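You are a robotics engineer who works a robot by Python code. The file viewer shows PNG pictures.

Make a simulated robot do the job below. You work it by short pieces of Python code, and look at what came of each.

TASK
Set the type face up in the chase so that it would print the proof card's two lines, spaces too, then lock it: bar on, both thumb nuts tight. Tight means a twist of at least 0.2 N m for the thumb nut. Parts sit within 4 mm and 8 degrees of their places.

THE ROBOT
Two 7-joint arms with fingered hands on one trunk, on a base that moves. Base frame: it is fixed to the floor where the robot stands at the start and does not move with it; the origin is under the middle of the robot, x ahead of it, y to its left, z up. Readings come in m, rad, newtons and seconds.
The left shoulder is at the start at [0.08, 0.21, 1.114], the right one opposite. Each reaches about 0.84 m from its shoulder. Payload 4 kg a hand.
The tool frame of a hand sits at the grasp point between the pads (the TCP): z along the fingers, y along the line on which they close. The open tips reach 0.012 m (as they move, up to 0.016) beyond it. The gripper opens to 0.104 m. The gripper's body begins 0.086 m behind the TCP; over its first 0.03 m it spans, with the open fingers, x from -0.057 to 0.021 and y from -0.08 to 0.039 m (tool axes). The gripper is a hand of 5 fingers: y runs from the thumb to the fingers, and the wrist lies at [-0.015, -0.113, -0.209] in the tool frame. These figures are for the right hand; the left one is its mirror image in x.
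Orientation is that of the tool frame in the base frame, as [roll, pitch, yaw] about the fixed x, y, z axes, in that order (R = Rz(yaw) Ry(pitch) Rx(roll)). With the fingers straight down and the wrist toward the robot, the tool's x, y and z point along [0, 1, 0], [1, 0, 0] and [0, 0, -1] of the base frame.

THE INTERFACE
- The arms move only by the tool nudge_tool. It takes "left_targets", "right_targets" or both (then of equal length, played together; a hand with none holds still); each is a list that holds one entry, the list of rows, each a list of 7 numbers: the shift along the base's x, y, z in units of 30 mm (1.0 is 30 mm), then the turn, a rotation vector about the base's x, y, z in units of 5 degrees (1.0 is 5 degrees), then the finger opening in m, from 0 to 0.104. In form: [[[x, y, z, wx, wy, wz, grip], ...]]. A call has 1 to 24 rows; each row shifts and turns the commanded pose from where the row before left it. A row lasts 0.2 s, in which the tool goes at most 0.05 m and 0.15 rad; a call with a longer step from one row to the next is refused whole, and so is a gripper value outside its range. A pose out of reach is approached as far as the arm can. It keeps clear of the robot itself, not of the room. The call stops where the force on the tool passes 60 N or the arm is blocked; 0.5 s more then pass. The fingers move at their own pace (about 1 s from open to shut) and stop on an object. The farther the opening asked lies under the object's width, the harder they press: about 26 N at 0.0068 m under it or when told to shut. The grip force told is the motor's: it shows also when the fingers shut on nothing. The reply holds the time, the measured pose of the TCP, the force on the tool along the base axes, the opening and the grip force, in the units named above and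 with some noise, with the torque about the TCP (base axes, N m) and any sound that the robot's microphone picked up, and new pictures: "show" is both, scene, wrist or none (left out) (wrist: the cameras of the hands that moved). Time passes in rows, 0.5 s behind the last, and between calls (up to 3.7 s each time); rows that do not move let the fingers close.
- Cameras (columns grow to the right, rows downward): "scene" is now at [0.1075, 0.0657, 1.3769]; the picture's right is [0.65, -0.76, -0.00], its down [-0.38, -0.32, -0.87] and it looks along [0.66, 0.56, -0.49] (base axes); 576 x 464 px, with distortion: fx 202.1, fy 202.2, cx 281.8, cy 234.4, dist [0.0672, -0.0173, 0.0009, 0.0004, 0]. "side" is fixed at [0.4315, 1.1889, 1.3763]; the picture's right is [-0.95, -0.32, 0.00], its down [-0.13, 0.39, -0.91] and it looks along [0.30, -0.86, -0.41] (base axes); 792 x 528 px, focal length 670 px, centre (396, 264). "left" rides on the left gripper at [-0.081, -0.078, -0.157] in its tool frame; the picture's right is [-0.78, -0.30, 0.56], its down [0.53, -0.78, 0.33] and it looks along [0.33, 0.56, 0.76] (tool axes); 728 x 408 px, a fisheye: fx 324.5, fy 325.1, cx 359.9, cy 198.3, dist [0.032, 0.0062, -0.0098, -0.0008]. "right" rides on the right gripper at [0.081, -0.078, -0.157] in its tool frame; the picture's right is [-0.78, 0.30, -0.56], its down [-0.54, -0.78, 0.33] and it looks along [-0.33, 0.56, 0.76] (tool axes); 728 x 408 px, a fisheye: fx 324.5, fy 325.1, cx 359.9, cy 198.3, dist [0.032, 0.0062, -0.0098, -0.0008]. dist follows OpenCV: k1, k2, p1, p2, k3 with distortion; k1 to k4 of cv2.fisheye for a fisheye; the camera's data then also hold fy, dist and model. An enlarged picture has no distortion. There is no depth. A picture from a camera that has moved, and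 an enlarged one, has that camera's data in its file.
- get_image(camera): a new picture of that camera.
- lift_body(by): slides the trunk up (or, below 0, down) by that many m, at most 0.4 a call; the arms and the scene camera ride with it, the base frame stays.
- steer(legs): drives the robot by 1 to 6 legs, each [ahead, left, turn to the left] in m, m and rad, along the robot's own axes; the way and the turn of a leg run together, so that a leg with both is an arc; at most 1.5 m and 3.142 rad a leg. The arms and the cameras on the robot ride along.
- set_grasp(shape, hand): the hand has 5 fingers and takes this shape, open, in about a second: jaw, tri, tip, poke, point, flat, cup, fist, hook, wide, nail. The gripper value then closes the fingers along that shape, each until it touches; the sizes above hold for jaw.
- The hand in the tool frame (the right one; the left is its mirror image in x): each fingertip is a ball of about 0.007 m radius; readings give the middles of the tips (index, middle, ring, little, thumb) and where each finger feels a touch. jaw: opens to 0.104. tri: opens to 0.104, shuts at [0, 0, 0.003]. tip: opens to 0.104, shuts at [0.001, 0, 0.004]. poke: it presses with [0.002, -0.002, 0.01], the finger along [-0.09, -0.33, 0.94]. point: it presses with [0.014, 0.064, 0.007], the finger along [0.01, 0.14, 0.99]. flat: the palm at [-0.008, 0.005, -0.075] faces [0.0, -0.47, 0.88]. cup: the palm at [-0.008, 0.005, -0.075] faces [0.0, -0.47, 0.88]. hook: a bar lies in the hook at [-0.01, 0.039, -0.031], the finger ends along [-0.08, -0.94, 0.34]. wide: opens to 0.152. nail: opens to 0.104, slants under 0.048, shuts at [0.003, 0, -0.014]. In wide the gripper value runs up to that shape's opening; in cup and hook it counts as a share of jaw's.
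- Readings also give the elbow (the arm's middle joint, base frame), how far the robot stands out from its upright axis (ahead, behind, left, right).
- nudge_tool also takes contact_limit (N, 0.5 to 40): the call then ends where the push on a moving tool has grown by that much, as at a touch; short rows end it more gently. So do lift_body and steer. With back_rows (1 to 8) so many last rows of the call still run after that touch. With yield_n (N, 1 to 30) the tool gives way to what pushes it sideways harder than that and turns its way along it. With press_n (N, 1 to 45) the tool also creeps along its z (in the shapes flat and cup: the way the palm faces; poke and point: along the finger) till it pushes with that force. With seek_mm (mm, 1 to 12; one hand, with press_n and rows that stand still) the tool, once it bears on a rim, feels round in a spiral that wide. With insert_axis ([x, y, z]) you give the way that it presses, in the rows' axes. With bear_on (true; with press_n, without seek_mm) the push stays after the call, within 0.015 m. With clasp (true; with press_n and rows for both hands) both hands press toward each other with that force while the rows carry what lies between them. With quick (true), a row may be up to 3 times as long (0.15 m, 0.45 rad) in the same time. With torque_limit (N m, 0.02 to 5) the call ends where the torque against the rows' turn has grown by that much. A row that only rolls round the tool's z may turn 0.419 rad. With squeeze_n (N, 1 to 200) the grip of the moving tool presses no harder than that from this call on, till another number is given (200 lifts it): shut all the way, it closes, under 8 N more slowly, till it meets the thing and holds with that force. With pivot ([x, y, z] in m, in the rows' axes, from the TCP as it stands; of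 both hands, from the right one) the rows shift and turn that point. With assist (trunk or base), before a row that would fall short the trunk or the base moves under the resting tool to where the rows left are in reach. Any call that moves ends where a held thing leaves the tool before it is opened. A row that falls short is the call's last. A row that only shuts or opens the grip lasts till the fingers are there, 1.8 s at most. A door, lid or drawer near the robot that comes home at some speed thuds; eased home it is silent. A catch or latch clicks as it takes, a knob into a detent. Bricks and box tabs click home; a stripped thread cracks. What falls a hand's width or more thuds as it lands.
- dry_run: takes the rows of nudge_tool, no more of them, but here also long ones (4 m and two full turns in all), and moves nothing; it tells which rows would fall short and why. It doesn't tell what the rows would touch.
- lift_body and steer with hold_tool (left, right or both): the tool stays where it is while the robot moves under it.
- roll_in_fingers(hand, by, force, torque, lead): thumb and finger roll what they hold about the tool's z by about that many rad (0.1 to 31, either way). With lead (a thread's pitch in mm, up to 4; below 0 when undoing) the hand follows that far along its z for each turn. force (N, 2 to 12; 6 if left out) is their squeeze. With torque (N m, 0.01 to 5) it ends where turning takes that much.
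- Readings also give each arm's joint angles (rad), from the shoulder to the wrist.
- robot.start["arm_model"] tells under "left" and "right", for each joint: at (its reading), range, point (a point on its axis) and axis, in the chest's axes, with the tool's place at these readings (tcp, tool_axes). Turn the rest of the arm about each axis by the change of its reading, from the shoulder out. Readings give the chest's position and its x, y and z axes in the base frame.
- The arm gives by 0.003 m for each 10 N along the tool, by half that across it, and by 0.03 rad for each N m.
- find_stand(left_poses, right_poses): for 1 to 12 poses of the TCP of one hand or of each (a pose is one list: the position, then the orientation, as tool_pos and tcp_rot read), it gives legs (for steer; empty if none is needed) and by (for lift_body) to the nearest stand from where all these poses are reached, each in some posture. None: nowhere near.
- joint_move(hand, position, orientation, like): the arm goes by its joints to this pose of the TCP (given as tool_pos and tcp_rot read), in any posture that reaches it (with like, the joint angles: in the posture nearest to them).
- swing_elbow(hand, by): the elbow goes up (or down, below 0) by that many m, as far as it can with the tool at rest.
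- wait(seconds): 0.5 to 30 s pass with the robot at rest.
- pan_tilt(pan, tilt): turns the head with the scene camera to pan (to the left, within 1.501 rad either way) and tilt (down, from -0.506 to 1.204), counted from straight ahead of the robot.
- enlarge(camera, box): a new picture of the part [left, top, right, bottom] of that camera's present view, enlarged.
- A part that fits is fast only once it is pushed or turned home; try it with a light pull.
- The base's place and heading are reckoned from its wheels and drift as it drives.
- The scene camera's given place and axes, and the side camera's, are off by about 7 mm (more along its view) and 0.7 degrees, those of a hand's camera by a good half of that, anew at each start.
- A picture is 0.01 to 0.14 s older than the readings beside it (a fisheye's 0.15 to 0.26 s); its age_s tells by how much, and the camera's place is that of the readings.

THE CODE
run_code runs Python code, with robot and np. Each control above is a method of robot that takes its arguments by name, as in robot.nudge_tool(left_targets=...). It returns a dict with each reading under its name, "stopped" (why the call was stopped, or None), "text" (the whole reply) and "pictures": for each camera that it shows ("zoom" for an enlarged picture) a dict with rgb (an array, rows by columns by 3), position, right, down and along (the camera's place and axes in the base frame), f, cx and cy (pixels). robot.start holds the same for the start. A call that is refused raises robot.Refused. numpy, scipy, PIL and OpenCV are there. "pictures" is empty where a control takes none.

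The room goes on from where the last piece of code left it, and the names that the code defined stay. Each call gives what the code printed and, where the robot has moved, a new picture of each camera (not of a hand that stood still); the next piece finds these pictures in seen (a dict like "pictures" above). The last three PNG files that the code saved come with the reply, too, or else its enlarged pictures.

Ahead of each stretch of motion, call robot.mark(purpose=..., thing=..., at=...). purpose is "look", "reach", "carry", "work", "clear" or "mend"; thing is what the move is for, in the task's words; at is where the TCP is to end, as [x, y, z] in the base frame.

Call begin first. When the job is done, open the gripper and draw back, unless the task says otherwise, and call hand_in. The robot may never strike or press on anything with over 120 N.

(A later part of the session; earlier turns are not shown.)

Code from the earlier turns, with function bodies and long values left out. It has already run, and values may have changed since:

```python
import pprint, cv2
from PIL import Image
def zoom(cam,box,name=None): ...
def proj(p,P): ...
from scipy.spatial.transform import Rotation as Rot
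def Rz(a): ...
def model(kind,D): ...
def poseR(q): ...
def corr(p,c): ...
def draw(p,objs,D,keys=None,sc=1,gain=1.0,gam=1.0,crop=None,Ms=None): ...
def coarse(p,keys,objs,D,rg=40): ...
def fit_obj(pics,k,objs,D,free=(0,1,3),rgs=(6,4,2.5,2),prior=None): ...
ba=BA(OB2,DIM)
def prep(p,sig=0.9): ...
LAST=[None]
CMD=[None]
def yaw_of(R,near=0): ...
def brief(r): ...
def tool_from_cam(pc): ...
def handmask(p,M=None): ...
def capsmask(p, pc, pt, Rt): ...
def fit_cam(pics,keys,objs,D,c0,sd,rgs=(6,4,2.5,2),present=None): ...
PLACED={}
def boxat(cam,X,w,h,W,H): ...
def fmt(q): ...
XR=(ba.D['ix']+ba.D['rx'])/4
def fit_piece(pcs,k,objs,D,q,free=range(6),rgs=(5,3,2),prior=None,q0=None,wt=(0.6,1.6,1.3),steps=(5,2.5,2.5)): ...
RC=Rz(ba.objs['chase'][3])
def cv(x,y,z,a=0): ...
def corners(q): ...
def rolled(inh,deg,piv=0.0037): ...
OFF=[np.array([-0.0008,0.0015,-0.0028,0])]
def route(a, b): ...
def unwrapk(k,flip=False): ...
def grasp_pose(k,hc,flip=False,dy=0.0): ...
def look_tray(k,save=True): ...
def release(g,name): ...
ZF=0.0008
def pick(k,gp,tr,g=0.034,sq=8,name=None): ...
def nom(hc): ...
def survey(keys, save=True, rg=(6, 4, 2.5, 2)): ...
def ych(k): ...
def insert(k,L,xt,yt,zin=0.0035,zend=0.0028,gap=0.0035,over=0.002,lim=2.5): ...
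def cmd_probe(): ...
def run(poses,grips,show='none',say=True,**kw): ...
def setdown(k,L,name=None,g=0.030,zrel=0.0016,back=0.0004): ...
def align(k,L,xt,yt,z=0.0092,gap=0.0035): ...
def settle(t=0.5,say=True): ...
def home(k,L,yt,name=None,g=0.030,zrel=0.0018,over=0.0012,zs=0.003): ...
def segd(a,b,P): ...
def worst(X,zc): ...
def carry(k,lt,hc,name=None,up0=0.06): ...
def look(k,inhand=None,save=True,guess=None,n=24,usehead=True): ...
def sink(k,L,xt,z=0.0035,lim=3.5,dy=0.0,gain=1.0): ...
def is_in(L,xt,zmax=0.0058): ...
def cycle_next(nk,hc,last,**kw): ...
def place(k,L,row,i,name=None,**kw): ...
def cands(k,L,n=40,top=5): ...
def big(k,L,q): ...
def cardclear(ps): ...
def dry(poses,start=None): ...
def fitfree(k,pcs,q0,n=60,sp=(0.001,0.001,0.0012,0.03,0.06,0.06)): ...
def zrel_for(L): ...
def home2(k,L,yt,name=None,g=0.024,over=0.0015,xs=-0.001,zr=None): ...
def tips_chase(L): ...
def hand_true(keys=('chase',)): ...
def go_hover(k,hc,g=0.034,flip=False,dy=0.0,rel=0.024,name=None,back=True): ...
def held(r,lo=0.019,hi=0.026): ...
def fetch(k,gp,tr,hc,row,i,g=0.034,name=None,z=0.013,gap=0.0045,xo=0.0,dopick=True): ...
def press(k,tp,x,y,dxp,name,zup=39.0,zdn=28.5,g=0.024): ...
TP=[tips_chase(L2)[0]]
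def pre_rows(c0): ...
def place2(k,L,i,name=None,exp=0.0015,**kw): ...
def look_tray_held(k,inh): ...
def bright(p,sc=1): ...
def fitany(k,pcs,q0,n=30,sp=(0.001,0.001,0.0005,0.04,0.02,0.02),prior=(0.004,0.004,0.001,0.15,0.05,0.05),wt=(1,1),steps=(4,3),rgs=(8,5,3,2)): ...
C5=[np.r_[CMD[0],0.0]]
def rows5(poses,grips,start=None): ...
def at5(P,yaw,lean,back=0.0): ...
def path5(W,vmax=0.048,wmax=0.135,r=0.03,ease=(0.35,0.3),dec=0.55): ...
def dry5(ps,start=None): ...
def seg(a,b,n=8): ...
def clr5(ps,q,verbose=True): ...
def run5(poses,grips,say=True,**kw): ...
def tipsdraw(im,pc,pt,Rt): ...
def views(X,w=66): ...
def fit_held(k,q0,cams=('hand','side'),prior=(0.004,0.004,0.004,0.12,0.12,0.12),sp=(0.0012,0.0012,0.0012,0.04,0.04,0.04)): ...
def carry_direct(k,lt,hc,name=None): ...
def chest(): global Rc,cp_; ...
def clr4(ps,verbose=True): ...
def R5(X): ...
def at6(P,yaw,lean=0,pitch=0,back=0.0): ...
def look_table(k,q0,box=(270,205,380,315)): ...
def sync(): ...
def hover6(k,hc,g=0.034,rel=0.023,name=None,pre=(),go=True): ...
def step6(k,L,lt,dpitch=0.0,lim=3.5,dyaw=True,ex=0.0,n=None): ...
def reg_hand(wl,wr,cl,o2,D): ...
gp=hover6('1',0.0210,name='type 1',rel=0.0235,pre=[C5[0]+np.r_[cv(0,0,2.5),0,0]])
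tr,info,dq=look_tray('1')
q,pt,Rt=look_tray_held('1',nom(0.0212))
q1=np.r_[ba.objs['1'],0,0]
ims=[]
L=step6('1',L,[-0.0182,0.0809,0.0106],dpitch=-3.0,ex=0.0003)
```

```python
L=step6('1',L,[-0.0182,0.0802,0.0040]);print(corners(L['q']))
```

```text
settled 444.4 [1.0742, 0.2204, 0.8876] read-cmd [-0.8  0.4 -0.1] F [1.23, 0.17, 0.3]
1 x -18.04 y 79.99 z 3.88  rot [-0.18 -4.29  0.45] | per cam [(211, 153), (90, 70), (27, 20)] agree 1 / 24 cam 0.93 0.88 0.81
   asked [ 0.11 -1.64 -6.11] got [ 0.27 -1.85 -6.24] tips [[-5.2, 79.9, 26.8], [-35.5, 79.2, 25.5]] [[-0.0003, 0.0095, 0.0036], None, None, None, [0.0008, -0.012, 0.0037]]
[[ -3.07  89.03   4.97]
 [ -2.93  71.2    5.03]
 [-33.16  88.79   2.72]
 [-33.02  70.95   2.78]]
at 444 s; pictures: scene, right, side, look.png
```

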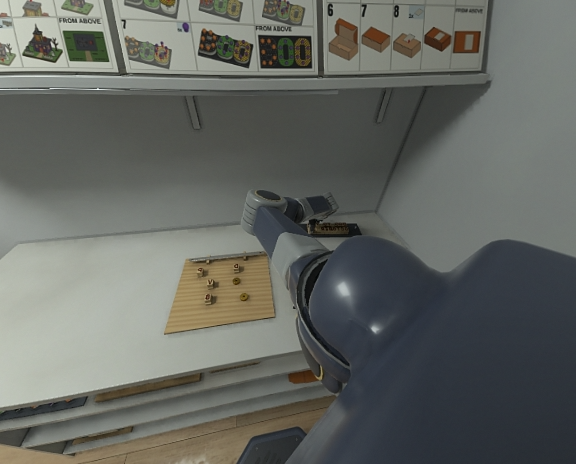

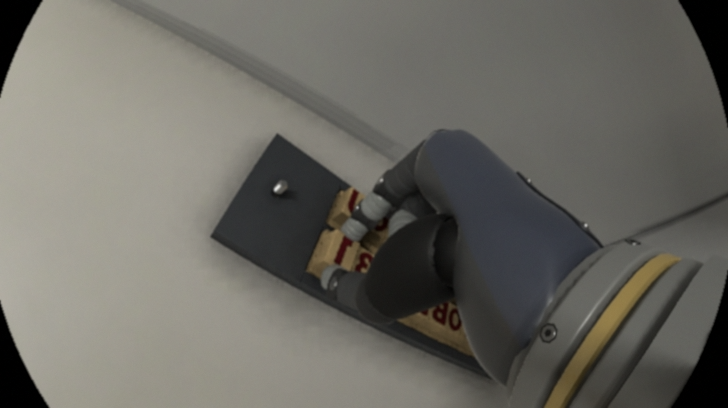

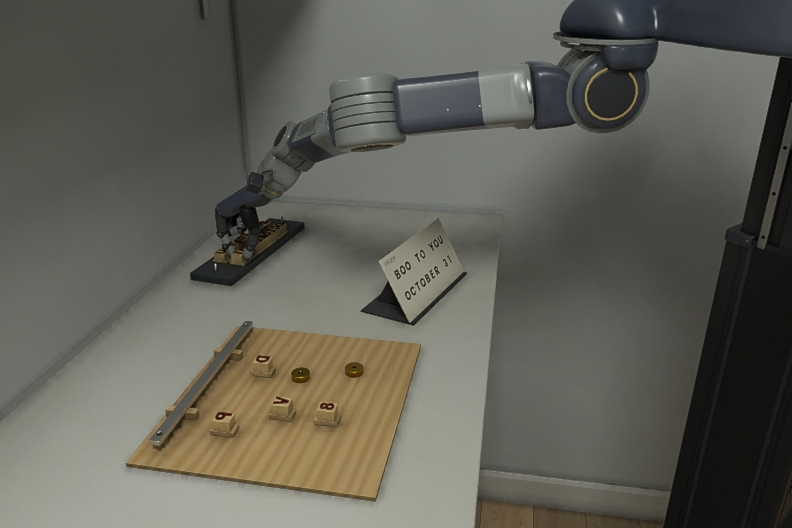

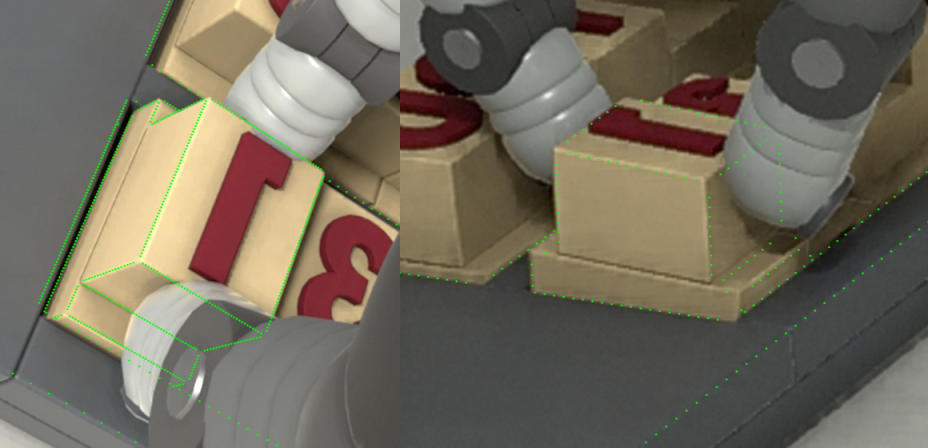

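```python
c0=C5[0].copy();robot.mark(purpose='clear',thing='type 1',at=[float(x) for x in c0[:3]])
r=run5([c0+np.r_[cv(0.3,-0.2,-0.7),0,0]]*2,[0.0,0.0235]);settle();c_=ba.objs['chase'];PLACED['1']=np.r_[c_[:3]+RC@[-XR,0.080,ba.D['h1']+ZF],c_[3],0,0]
L=look('1',guess=PLACED['1']);TP[0]=tips_chase(L)[0];print(corners(L['q']),tips_chase(L),LAST[0].get('right_touch'))
```

```text
t 445.5 stop None tcp [1.0746 0.2189 0.8873] yaw 2.31 tilt [ 0.01 -3.07] F [0.0, -0.4, -0.8] w 0.0218 gf 0.1 elb [0.75 0.39 1.2 ] q [ 0.6   1.44  1.92  1.02 -0.99 -0.76 -1.09] ch 1.2264
   > right joints allow a turn about the tool's z of: [0.524, -1.047]
   settled 446.1 [1.0746, 0.219, 0.8875] read-cmd [-0.7 -0.8  0.5] F [-0.43, -0.34, 0.13]
1 x -18.02 y 78.53 z 0.45  rot [-2.49 -0.37  0.07] | per cam [(193, 146), (99, 83), (21, 16)] agree 1 / 24 cam 0.94 0.86 0.73
[[ -2.95  87.47   0.16]
 [ -2.93  69.64   0.93]
 [-33.12  87.43  -0.04]
 [-33.1   69.6    0.74]] [[  3.0471  80.0522  25.0378]
 [-36.725   78.944   23.6282]] [[0.0006, 0.029, 0.0049], None, None, None, None]
at 446 s; pictures: scene, right, side, look.png
```

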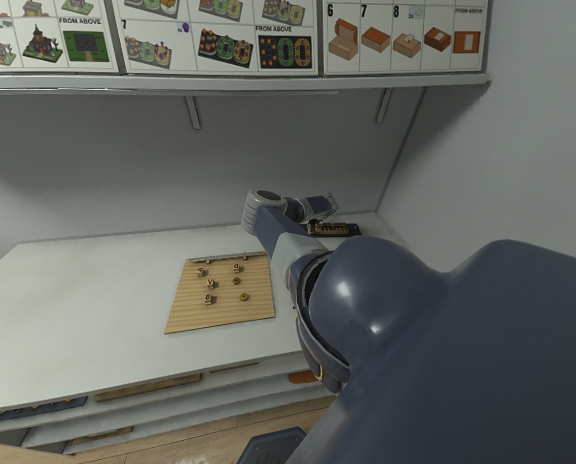

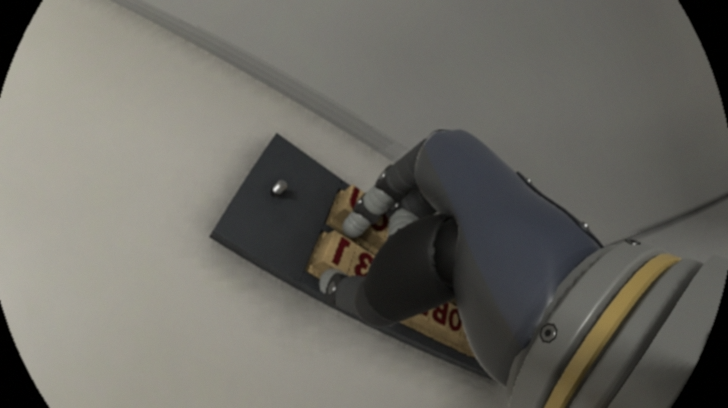

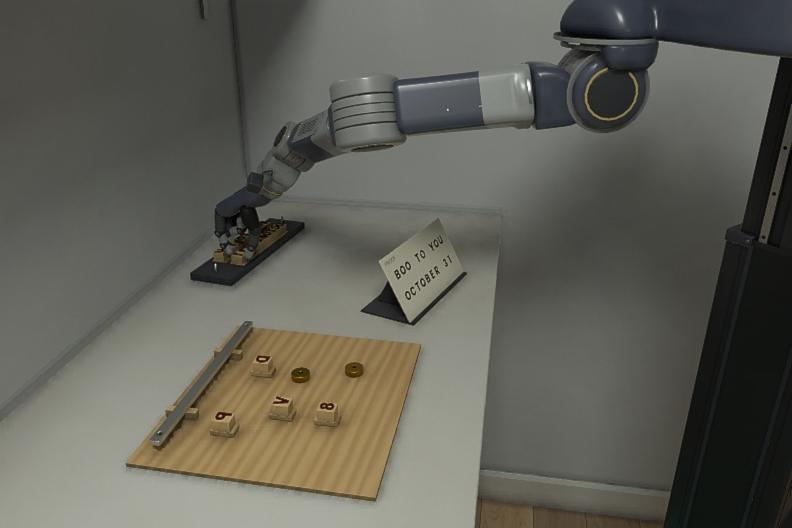

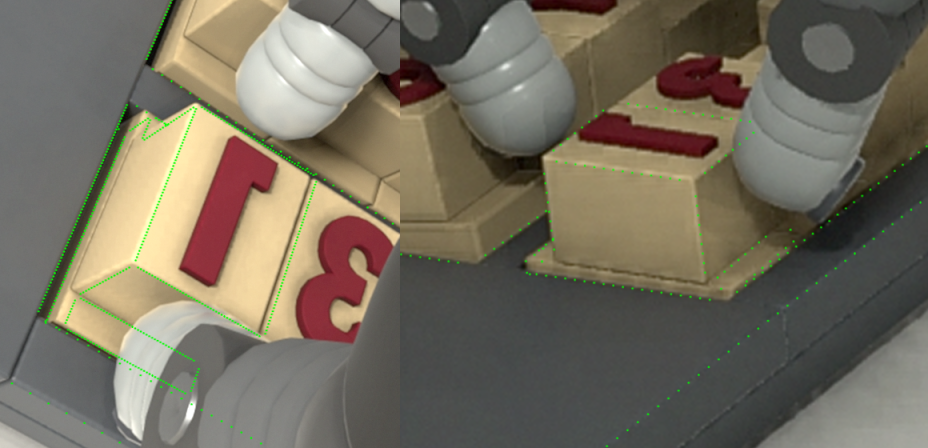

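```python
c0=C5[0].copy();robot.mark(purpose='clear',thing='type 1',at=[float(x) for x in c0[:3]+[0,0,0.012]])
r=run5([c0+np.r_[cv(-1.5,0,0.6),0,0],c0+np.r_[cv(-2.0,0,5),0,0],c0+np.r_[cv(-2.0,0,12),0,0]],0.0235);settle()
def sidezoom(X,w=66,fn='a.png'):
    p=zoom('side',boxat('side',X,w,w*2/3,792,528));Image.fromarray(bright(p)).save(fn);return p
sidezoom(PLACED['U'][:3]+[-0.012,0,0.012],60);print(fmt(PLACED['U']),LAST[0].get('right_touch'))
cl=zoom('right',[280,160,400,290]);Image.fromarray(bright(cl)).save('b.png')
```

```text
t 447.2 stop None tcp [1.0717 0.2191 0.8982] yaw 2.31 tilt [ 0.07 -3.13] F [0.0, -0.2, 0.0] w 0.0226 gf 0.2 elb [0.74 0.39 1.2 ] q [ 0.58  1.47  1.9   1.05 -1.   -0.78 -1.09] ch 1.2264
   > right joints allow a turn about the tool's z of: [1.571, -1.047]
   settled 447.7 [1.0716, 0.2199, 0.8998] read-cmd [-1.7  0.2  0.8] F [-0.22, 0.18, 0.36]
x 18.49 y 79.35 z 0.21  rot [-1.14 -0.45  0.67] None
at 448 s; pictures: scene, right, side, a.png, b.png
```

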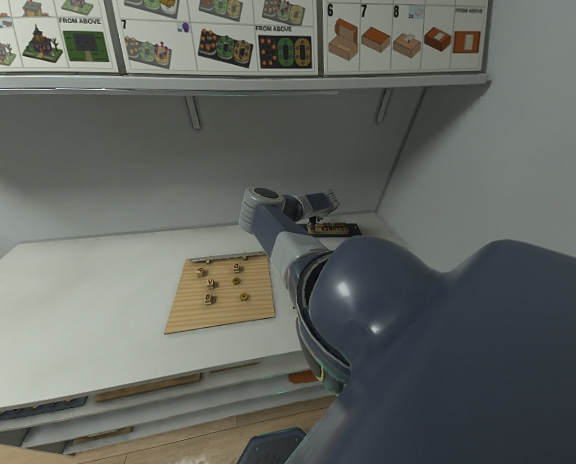

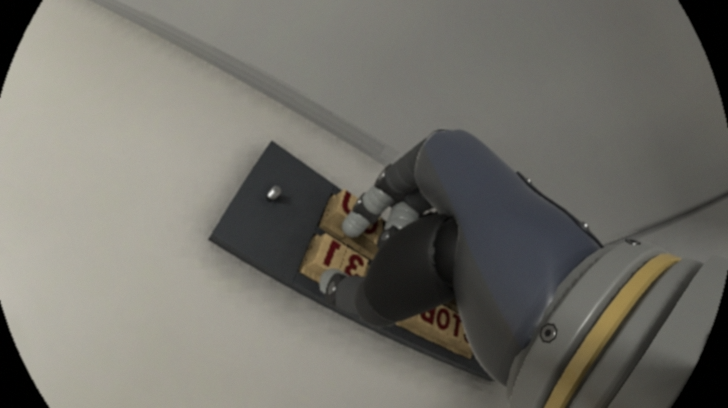

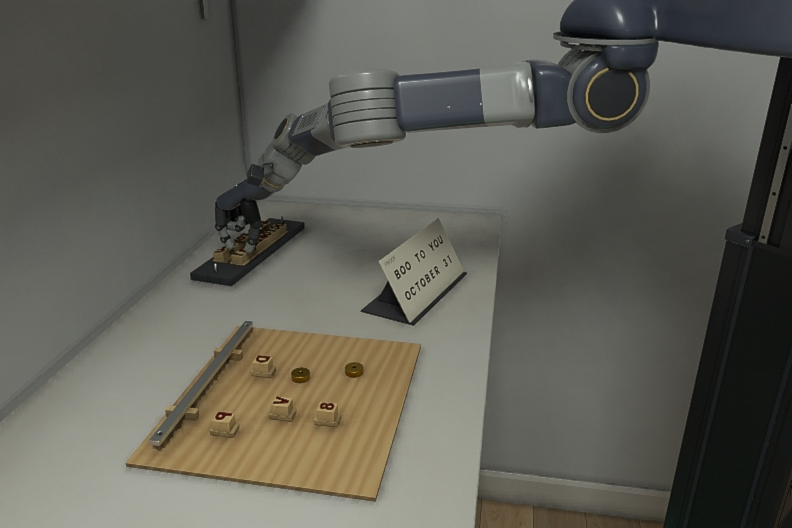

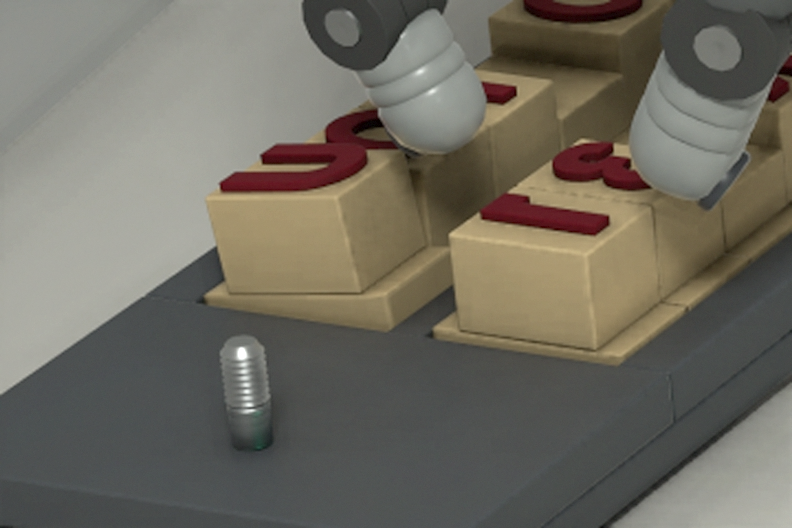

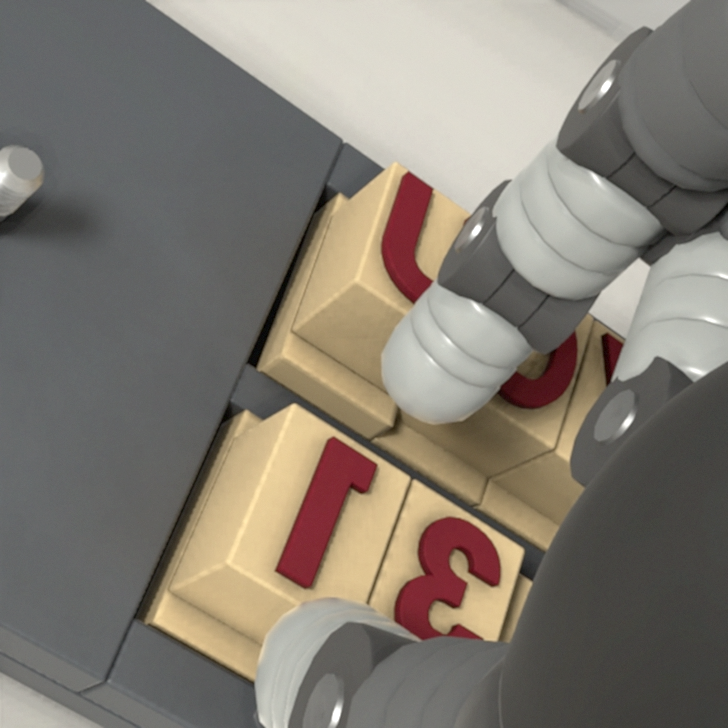

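```python
Lh=hand_true();tp=tips_chase(Lh)[0];print(tp)
c0=C5[0].copy();dx=14.0-(tp[0]+10.2);dy=79.2-tp[1];z0=tp[2]+0.5
f=lambda x,y,z:c0+np.r_[cv(x,y,z),0,0]
ps=[f(dx*0.5,dy*0.5,39.5-z0),f(dx,dy,39.5-z0),f(dx,dy,36.5-z0),f(dx-0.7,dy,33.8-z0),f(dx-1.5,dy,31.4-z0),f(dx-2.1,dy,29.7-z0),f(dx-2.4,dy,28.7-z0)]
robot.mark(purpose='mend',thing='type U: press it flat again',at=[float(x) for x in ps[-1][:3]])
r=run5(ps,0.044);settle();print(LAST[0].get('right_touch'),LAST[0]['right_fingertips'])
sidezoom(PLACED['U'][:3]+[-0.012,0,0.012],60)
```

```text
hand reg {'n': 329, 'inl': 0.94, 'med': 0.2}
[-0.3871 81.3132 36.4581]
t 449.6 stop None tcp [1.0749 0.2175 0.8932] yaw 2.42 tilt [ 0.09 -3.41] F [-0.5, 0.4, 3.0] w 0.0453 gf 0.1 elb [0.74 0.39 1.2 ] q [ 0.6   1.45  1.9   1.03 -0.98 -0.77 -1.09] ch 1.2268
   > right_touch: [[0.0031, 0.0319, 0.0117], -, -, -, -]
   > right joints allow a turn about the tool's z of: [0.524, -1.047]
   settled 450.1 [1.0748, 0.2173, 0.8937] read-cmd [-0.3 -0.3  2.9] F [0.39, 0.57, 2.85]
[[0.0031, 0.032, 0.012], None, None, None, None] [[-0.0002, 0.0294, 0.0038], [-0.0083, -0.0036, -0.0473], [-0.025, -0.0067, -0.0555], [-0.0362, -0.0082, -0.0622], [-0.0003, -0.0298, 0.0031]]
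at 450 s; pictures: scene, right, side, a.png
```

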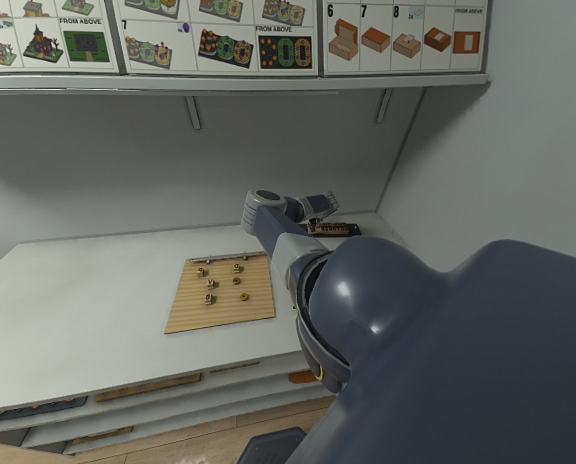

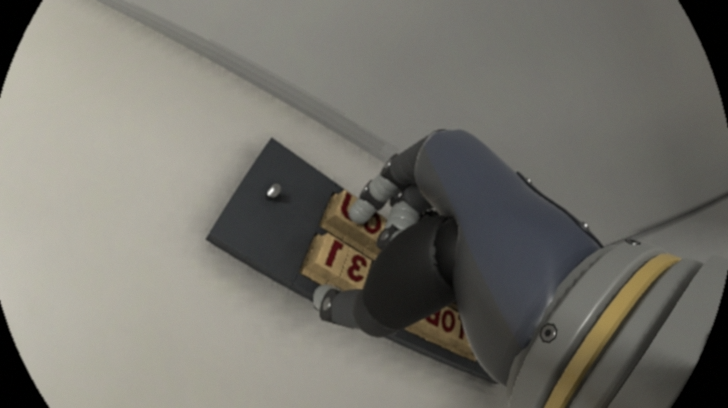

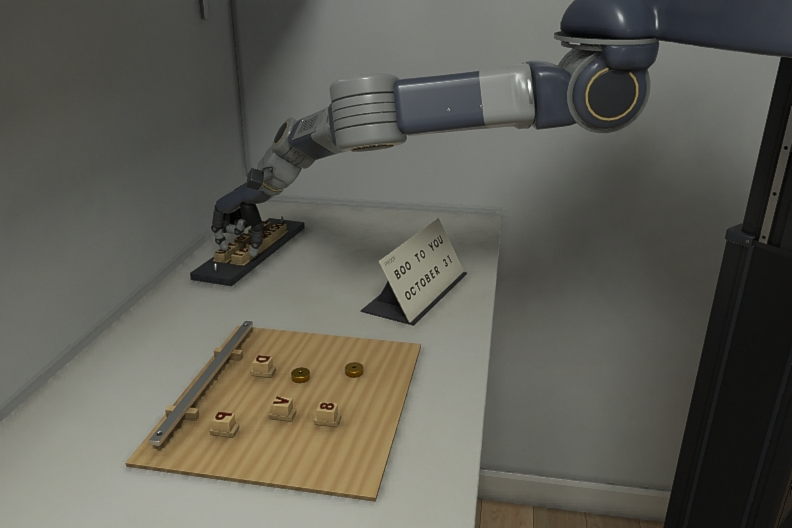

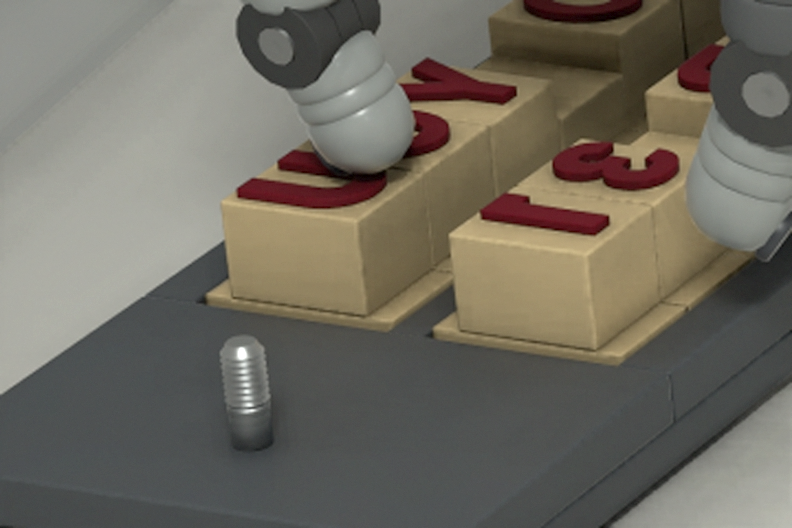

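```python
Lh=hand_true();cH=Lh['c'];cch=ba.objs['chase']
def ch2w(l): return cch[:3]+RC@(np.array(l)+[0,0,ba.D['h1']])
def w2ch(P): return (np.array(P)-cch[:3])@RC-[0,0,ba.D['h1']]
def circ3(im,p,C,rad,R=np.eye(3),col=(0,255,0),n=36,sc=1):
    a=np.arange(n)*2*np.pi/n
    for u,v in proj(p,C+np.c_[rad*np.cos(a),rad*np.sin(a),0*a]@R.T): cv2.circle(im,(int(((u+.5)*sc-.5)*16),int(((v+.5)*sc-.5)*16)),12,col,-1,cv2.LINE_AA,4)
raw=robot.get_image(camera='right')['pictures']['right']
u,v=proj(corr(raw,cH),ch2w([0,0.130,0.016]))[0];zh=corr(prep(zoom('right',[u-25,v-25,u+25,v+25])),cH)
ob=dict(PLACED,chase=cch);sd=prep(zoom('side',[182,200,314,288]));cs,i3=fit_cam([sd],['chase'],ob,ba.D,ba.cam['side'],[0.0002]*3+[0.0005]*3,rgs=(3,2))
zs1=corr(zoom('side',boxat('side',ch2w([0,0.130,0.016]),24,16,792,528)),cs);zs2=corr(zoom('side',boxat('side',ch2w([0,-0.130,0.016]),24,16,792,528)),cs)
ims=[]
for p,y in((zh,0.130),(zs1,0.130),(zs2,-0.130)):
    im=bright(p).copy()
    for z,rad in((0.0074,0.003),(0.0229,0.0018),(0.0215,0.003)): circ3(im,p,ch2w([0,y,z]),rad)
    ims.append(im[:528,max(0,im.shape[1]//2-240):im.shape[1]//2+240] if p is not zh else im[100:628,124:604])
Image.fromarray(np.hstack(ims)).save('a.png');STP=dict(zh=zh,zs1=zs1,zs2=zs2)
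```

```text
hand reg {'n': 296, 'inl': 0.93, 'med': 0.13}
at 450 s; pictures: a.png
```

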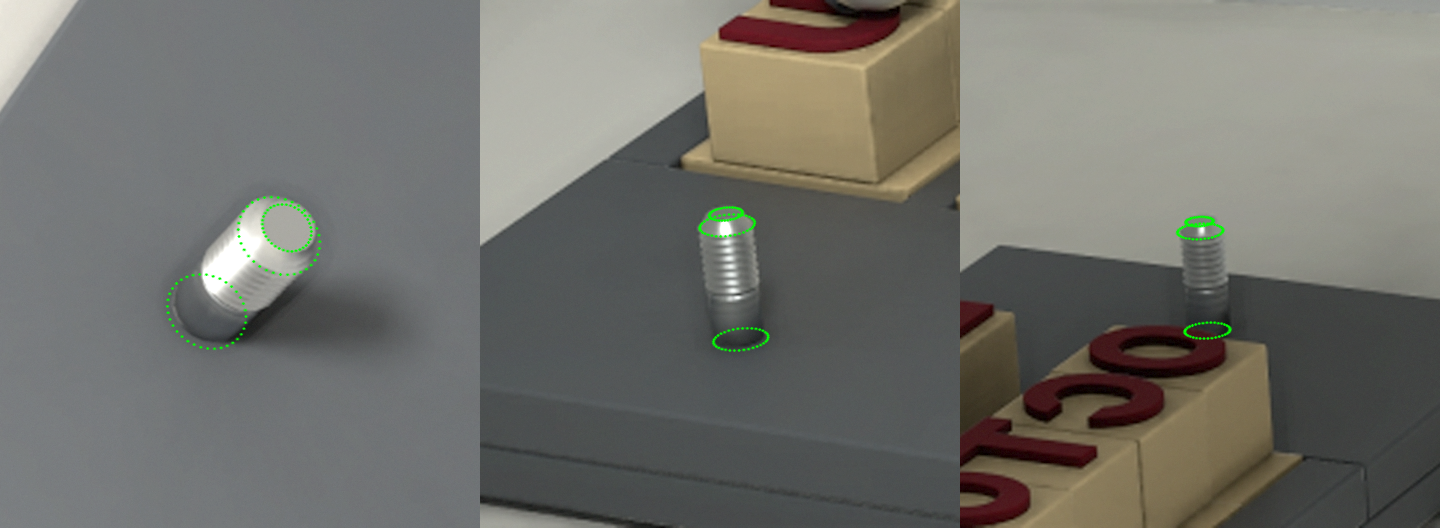

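```python
qb=ba.objs['bar'];c0=C5[0].copy();hovb=np.r_[qb[:2],qb[2]+0.003+0.0036+0.030,qb[3],0,0]+np.r_[OFF[0][:3]*[1,0.3,0.7],0,0,0]
up=c0+[0,0,0.05,0,0,0];via=np.r_[route(up[:4],hovb[:4]),0,0];via[2]=0.955
ps=path5([c0,up,via,hovb+[0,0,0.035,0,0,0],hovb],r=[0.03,0.1,0.03],ease=(0.2,0.3));t=dry5(ps);print(len(ps),t,cardclear(ps[:,:4]));chest();clr5(ps,np.array(LAST[0]['right_joint angles']));assert t.startswith('every')
robot.mark(purpose='reach',thing='bar',at=[float(x) for x in qb[:3]+[0,0,0.0066]])
r=run5(ps,0.044);assert not r['stopped']
r=robot.set_grasp(shape='tri',hand='right');LAST[0]=r;brief(r);print(r['right_fingertips'])
```

```text
13 every row is in reach 0.2022035768388142
card 0.170 cam 0.178 knuckles 0.067 arm 0.106 elbow end [0.52 0.56 1.22] q [-0.39  1.53  1.94  1.39 -1.38 -0.58 -0.35] cam at [0.816 0.631 1.062]
t 453.8 stop None tcp [0.9058 0.5622 0.905 ] yaw 9.58 tilt [ 0.04 -0.26] F [-0.7, 0.7, -0.1] w 0.0428 gf 0.0 elb [0.52 0.56 1.22] q [-0.39  1.54  1.95  1.41 -1.34 -0.57 -0.4 ] ch 1.2282
   > right joints allow a turn about the tool's z of: [0.0, -2.269]
t 454.7 stop None tcp [0.9057 0.5619 0.9048] yaw 9.58 tilt [ 0.04 -0.26] F [0.3, 0.0, -0.3] w 0.0965 gf 0.0 elb [0.52 0.56 1.22] q [-0.39  1.54  1.95  1.41 -1.34 -0.57 -0.4 ] ch 1.2282
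[[0.0075, 0.058, 0.0026], [-0.008, 0.0548, 0.0049], [-0.025, -0.0067, -0.0555], [-0.0362, -0.0082, -0.0622], [0.0002, -0.0594, 0.002]]
at 455 s; pictures: scene, right, side
```

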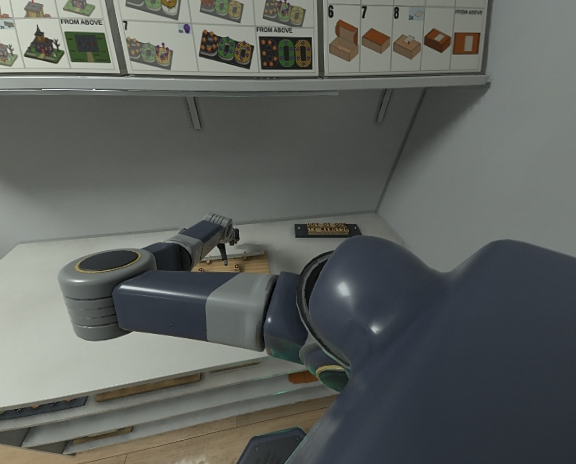

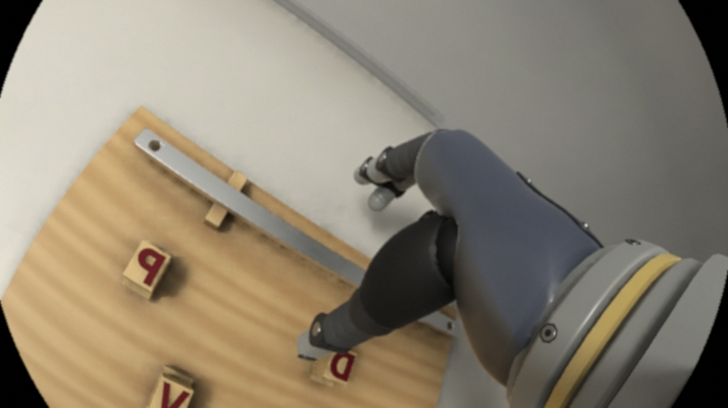

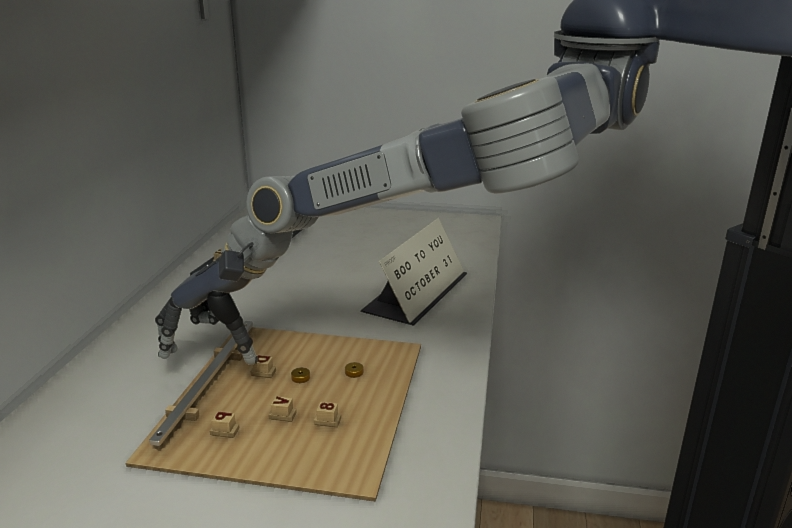

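```python
settle()
def polymask(poly):
    m=np.zeros((408,728),np.uint8);cv2.fillPoly(m,[np.array(poly)],1);return m
M_open=polymask([(350,170),(385,145),(440,124),(472,128),(522,168),(602,241),(728,245),(728,408),(503,408),(498,387),(468,357),(453,303),(420,320),(375,342),(330,362),(296,364),(294,335),(318,310),(352,295),(372,255),(400,228),(366,212)])
raw=robot.get_image(camera='right')['pictures']['right']
w1=handmask(prep(zoom('right',[100,90,400,400])),M_open);w2=handmask(prep(zoom('right',[330,230,480,380])),M_open)
pres=['P','V','D','8','tray','bar'];ob={j:ba.objs[j] for j in pres}
c=ba.cam['hand'].copy();d,sc=coarse(corr(w1,c),['P','V','bar'],ob,ba.D,rg=12);c[:2]-=d/w1['f']*0.22
c,info=fit_cam([w1,w2],pres,ob,ba.D,c,[0.002]*3+[0.003]*3,rgs=(6,4,2.5,2));pt,Rt=tool_from_cam(corr(raw,c));print(info,'true-cmd',np.round((pt-C5[0][:3])*1000,2),np.round(np.degrees(Rot.from_matrix(Rt@R5(C5[0]).T).as_rotvec()),2))
ims=[];Rb=Rz(qb[3]);HZ=[]
for y in(0.130,-0.130):
    Ph=qb[:3]+Rb@[0,y,ba.D['bh']];u,v=proj(corr(raw,c),Ph)[0];w=30 if y>0 else 18;p=corr(prep(zoom('right',[u-w,v-w,u+w,v+w])),c);im=draw(p,ob,ba.D,keys=[],gain=1.3,gam=0.75)
    circ3(im,p,Ph,0.0035);circ3(im,p,Ph-[0,0,ba.D['bh']],0.0035,col=(255,0,0))
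    E=model('bar',ba.D)[0]@Rb.T+qb[:3]
    for a,b in E:
        X=np.linspace(a,b,200);X=X[np.linalg.norm(X-Ph,axis=1)<0.04]
        if len(X):
            for uu,vv in proj(p,X)[::(1 if np.linalg.norm(a-b)>0.1 else 12)]: cv2.circle(im,(int(uu),int(vv)),1,(0,255,0),-1)
    ims.append(im);HZ.append(p)
Image.fromarray(np.hstack(ims)).save('a.png');print('bar in tool',np.round((qb[:3]-pt)@Rt*1000,1))
```

```text
settled 457.3 [0.9057, 0.5619, 0.9048] read-cmd [-0.6 -1.7 -0. ] F [-0.2, -0.19, -0.69]
{'n': 850, 'inl': 0.83, 'med': 0.26} true-cmd [-0.84 -0.07  1.34] [-0.04 -0.06  0.26]
bar in tool [-0.1  2.3 36.7]
at 459 s; pictures: scene, side, a.png
```

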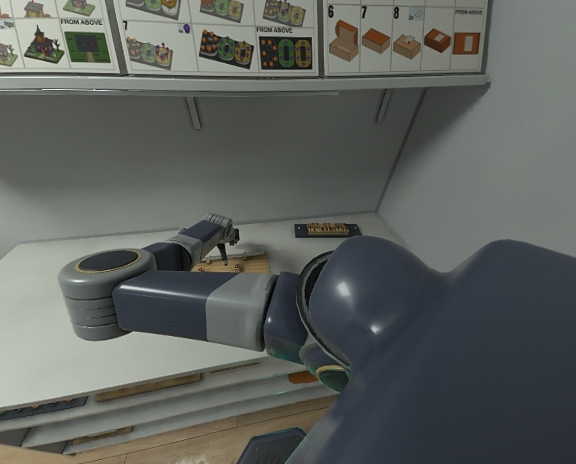

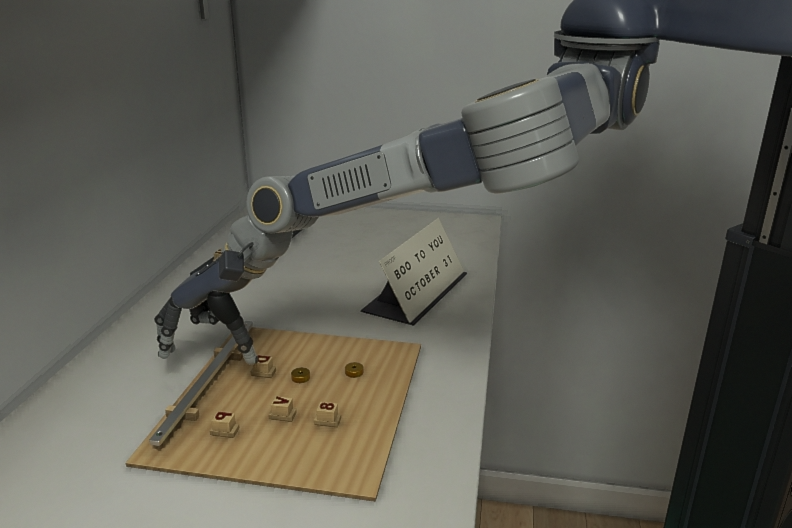

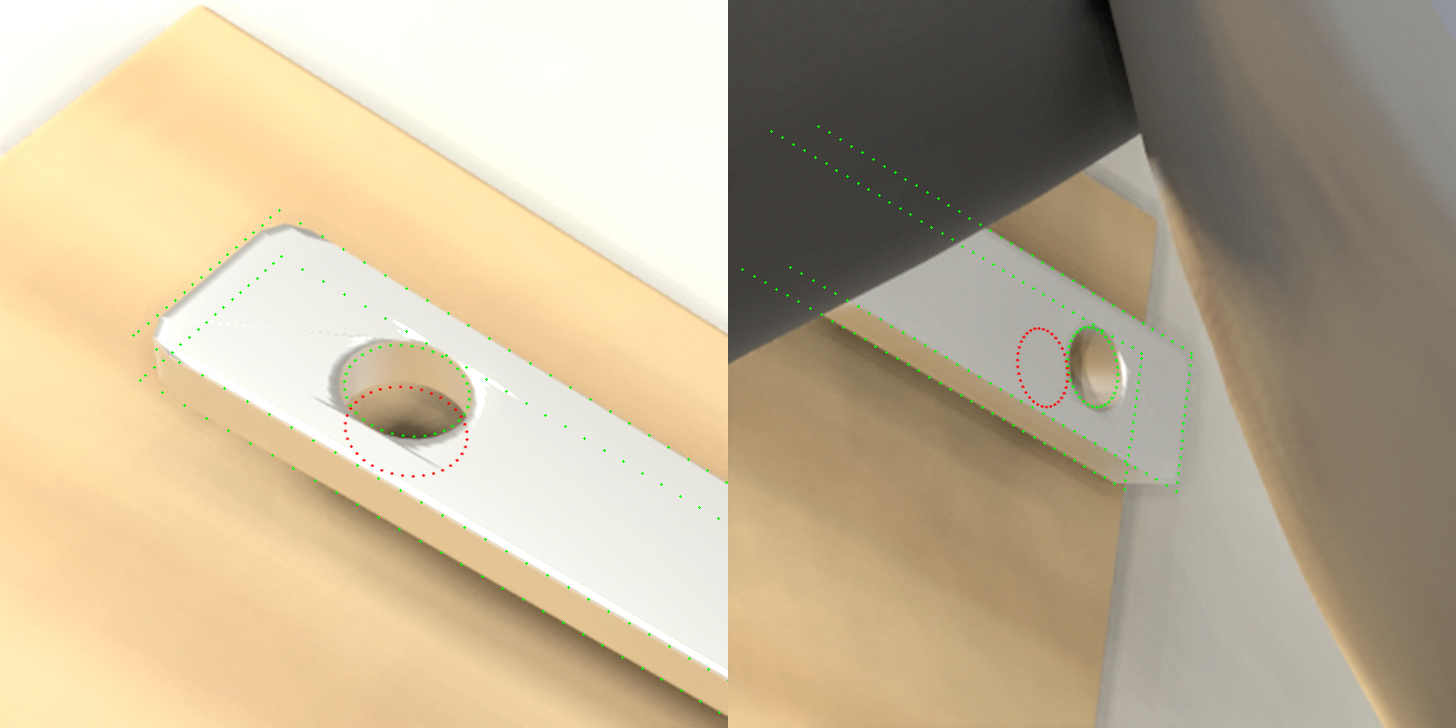

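```python
c0=C5[0].copy();want=np.array([0.0015,-0.0006,0.0070]);dp=(qb[:3]-pt)-Rt@want;dy=qb[3]-yaw_of(Rt,qb[3]);print(dp*1000,np.degrees(dy))
d=np.r_[dp,dy,0,0]
ps=[c0+d*np.array([a,a,b,a,0,0]) for a,b in[(0.4,0.1),(0.8,0.3),(1,0.55),(1,0.78),(1,0.93),(1,1),(1,1)]]
r=run5(ps,[0.03]*6+[0.0],squeeze_n=16);settle();print(LAST[0].get('right_touch'),LAST[0]['right_fingertips'])
a=zoom('right',[290,170,420,310]);b=zoom('side',boxat('side',qb[:3]+[0,0,0.008],60,40,792,528));h=zoom('scene',boxat('head',qb[:3]+[0,0,0.008],40,32,576,464))
f=lambda p:cv2.resize(bright(p),(int(p['rgb'].shape[1]*440/p['rgb'].shape[0]),440),interpolation=cv2.INTER_AREA)
Image.fromarray(np.hstack([f(a),f(b),f(h)])).save('a.png')
```

```text
[  3.1692  -1.1505 -29.6822] -0.26456704770267003
t 464.7 stop None tcp [0.9074 0.5615 0.8749] yaw 9.12 tilt [ 0.14 -0.13] F [0.0, 0.2, 0.1] w 0.0077 gf 15.7 elb [0.52 0.56 1.21] q [-0.36  1.48  1.98  1.36 -1.31 -0.52 -0.39] ch 1.2244
   > right_touch: [[0.0093, 0.0047, 0.0039], [-0.0103, 0.0048, 0.0039], -, -, [0.0001, -0.008, 0.0036]]
   > right joints allow a turn about the tool's z of: [0.0, -2.269]
   settled 465.2 [0.9074, 0.5614, 0.8748] read-cmd [-2.1 -1.1 -0.3] F [-0.22, 0.02, -0.08]
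[[0.0092, 0.0037, 0.0045], [-0.0083, 0.0056, 0.004], None, None, [0.0004, -0.0085, 0.0027]] [[0.0098, 0.0093, 0.0039], [-0.0079, 0.0099, 0.0042], [-0.0251, -0.0062, -0.063], [-0.0366, -0.0065, -0.0688], [-0.0005, -0.0134, 0.0026]]
at 465 s; pictures: scene, right, side, a.png
```

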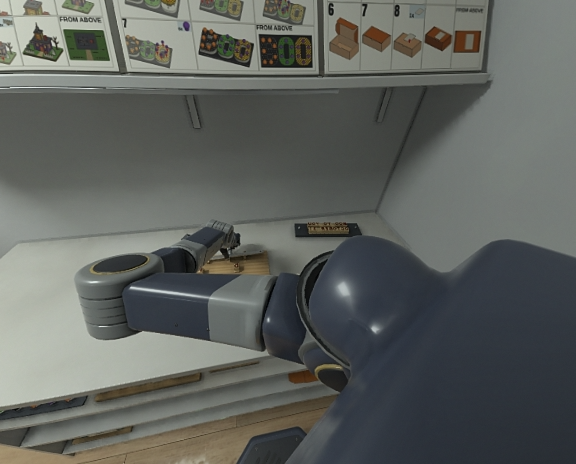

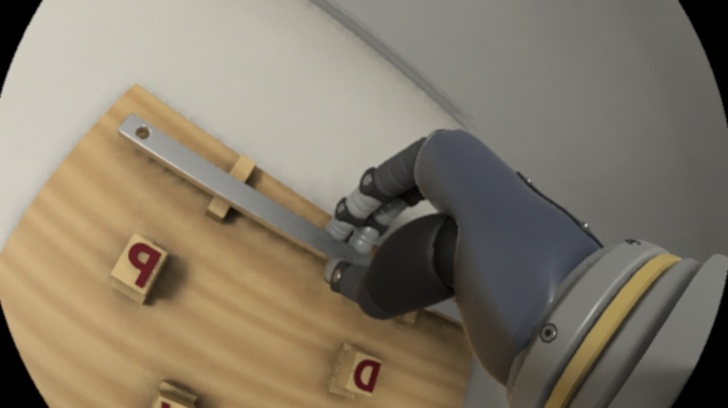

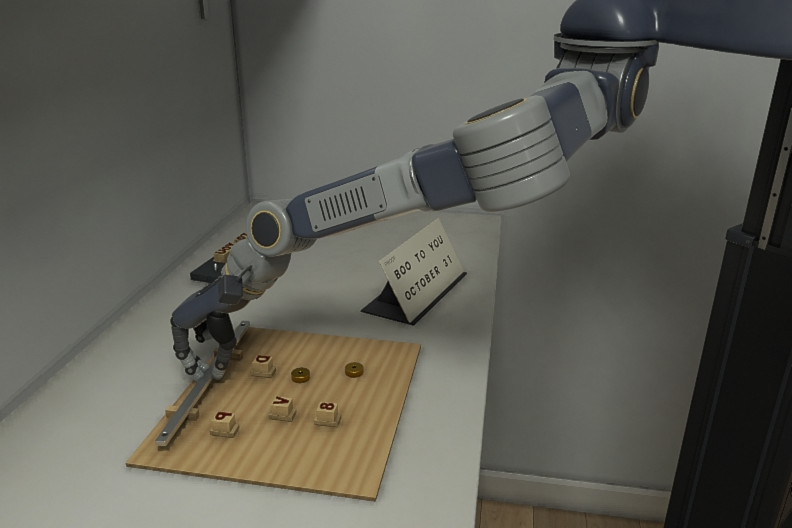

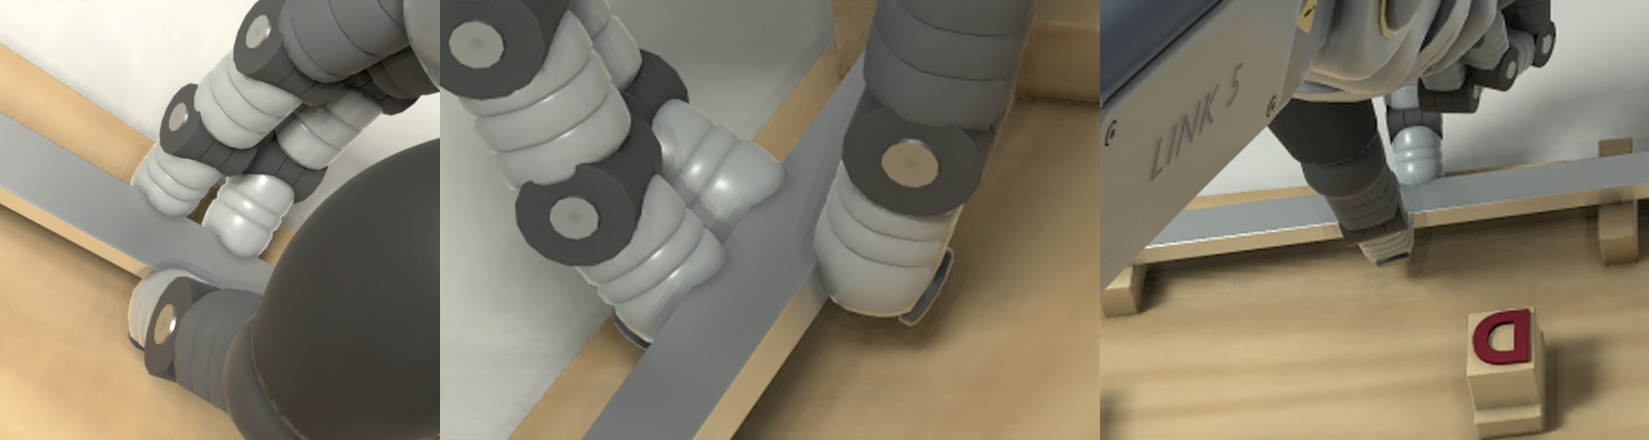

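```python
M_tri=polymask([(322,226),(340,195),(362,168),(420,136),(440,124),(472,128),(522,168),(602,241),(728,245),(728,408),(503,408),(498,387),(468,357),(453,303),(420,318),(375,324),(343,305),(324,294),(321,272),(331,255),(349,259),(352,252),(340,244)])
def bar_samples(p,q,step=6):
    # long edges, end edges and hole rims of the bar, as 3D points in the bar's frame with tangents
    a,b,h=ba.D['bw']/2,0.1428,ba.D['bh'];R=poseR(q);o=(np.array(p['position'])-q[:3])@R;P=[];T=[];W=[]
    sx=np.sign(o[0]);ch=0.0003
    ys=np.arange(-0.139,0.1395,0.002)
    for x,z in((-sx*(a-ch*0.5),h-ch*0.5),(sx*(a-ch*0.5),ch*0.5)):
        P+=[(x,y,z) for y in ys];T+=[(0,1,0)]*len(ys);W+=[0]*len(ys)
    P+=[(sx*(a-ch),y,h-ch) for y in ys];T+=[(0,1,0)]*len(ys);W+=[1]*len(ys)
    for s in(1,-1):
        xs=np.linspace(-0.0045,0.0045,10);P+=[(x,s*b,h-ch if s*(o[1]-s*b)<0 else ch) for x in xs];T+=[(1,0,0)]*10;W+=[2]*10
    return np.array(P),np.array(T,float),np.array(W)
raw=robot.get_image(camera='right')['pictures']['right']
w1=handmask(prep(zoom('right',[100,90,400,400])),M_tri);w2=handmask(prep(zoom('right',[330,260,480,405])),M_tri)
pres=['P','V','D','8','tray'];ob={j:ba.objs[j] for j in pres}
c=ba.cam['hand'].copy();d,sc=coarse(corr(w1,c),['P','V','D'],ob,ba.D,rg=12);c[:2]-=d/w1['f']*0.2
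c,info=fit_cam([w1,w2],pres,ob,ba.D,c,[0.002]*3+[0.003]*3,rgs=(6,4,2.5,2));pt,Rt=tool_from_cam(corr(raw,c));print(info,'true-cmd',np.round((pt-C5[0][:3])*1000,2))
sd=corr(prep(zoom('side',[140,310,290,460])),ba.cam['side']);capsmask(sd,sd,pt,Rt)
pcs=[corr(w1,c),corr(w2,c),sd];best=None;rs=np.random.RandomState(0)
for t in range(12):
    q0=qb.copy();q0[0]+=-0.003+rs.randn()*0.001;q0[3]+=0.015+rs.randn()*0.008
    q,i2=fit_obj(pcs,'bar',{'bar':q0},ba.D,rgs=(8,5,3,2))
    if best is None or i2['inl']>best[1]['inl']: best=(q,i2)
q=best[0];print(q,best[1]);print('bar in tool',np.round((q[:3]-pt)@Rt*1000,1),np.round(np.degrees(q[3]-yaw_of(Rt)),2))
Image.fromarray(np.hstack([cv2.resize(draw(x,{'bar':q},ba.D,gain=1.2,gam=0.8),(int(x['rgb'].shape[1]*520/x['rgb'].shape[0]),520),interpolation=cv2.INTER_AREA) for x in pcs])).save('a.png')
INB=((q[:3]-pt)@Rt,Rt.T@poseR(q))
```

```text
{'n': 661, 'inl': 0.75, 'med': 0.45} true-cmd [-0.31  0.67  1.39]
[0.9067 0.5636 0.8695 0.2032] {'n': 427, 'N': 763, 'inl': 400, 'rms': 0.38, 'sd': array([0.0001, 0.0002, 0.0005])}
bar in tool [ 0.9 -2.4  7. ] 2.51
at 465 s; pictures: a.png
```

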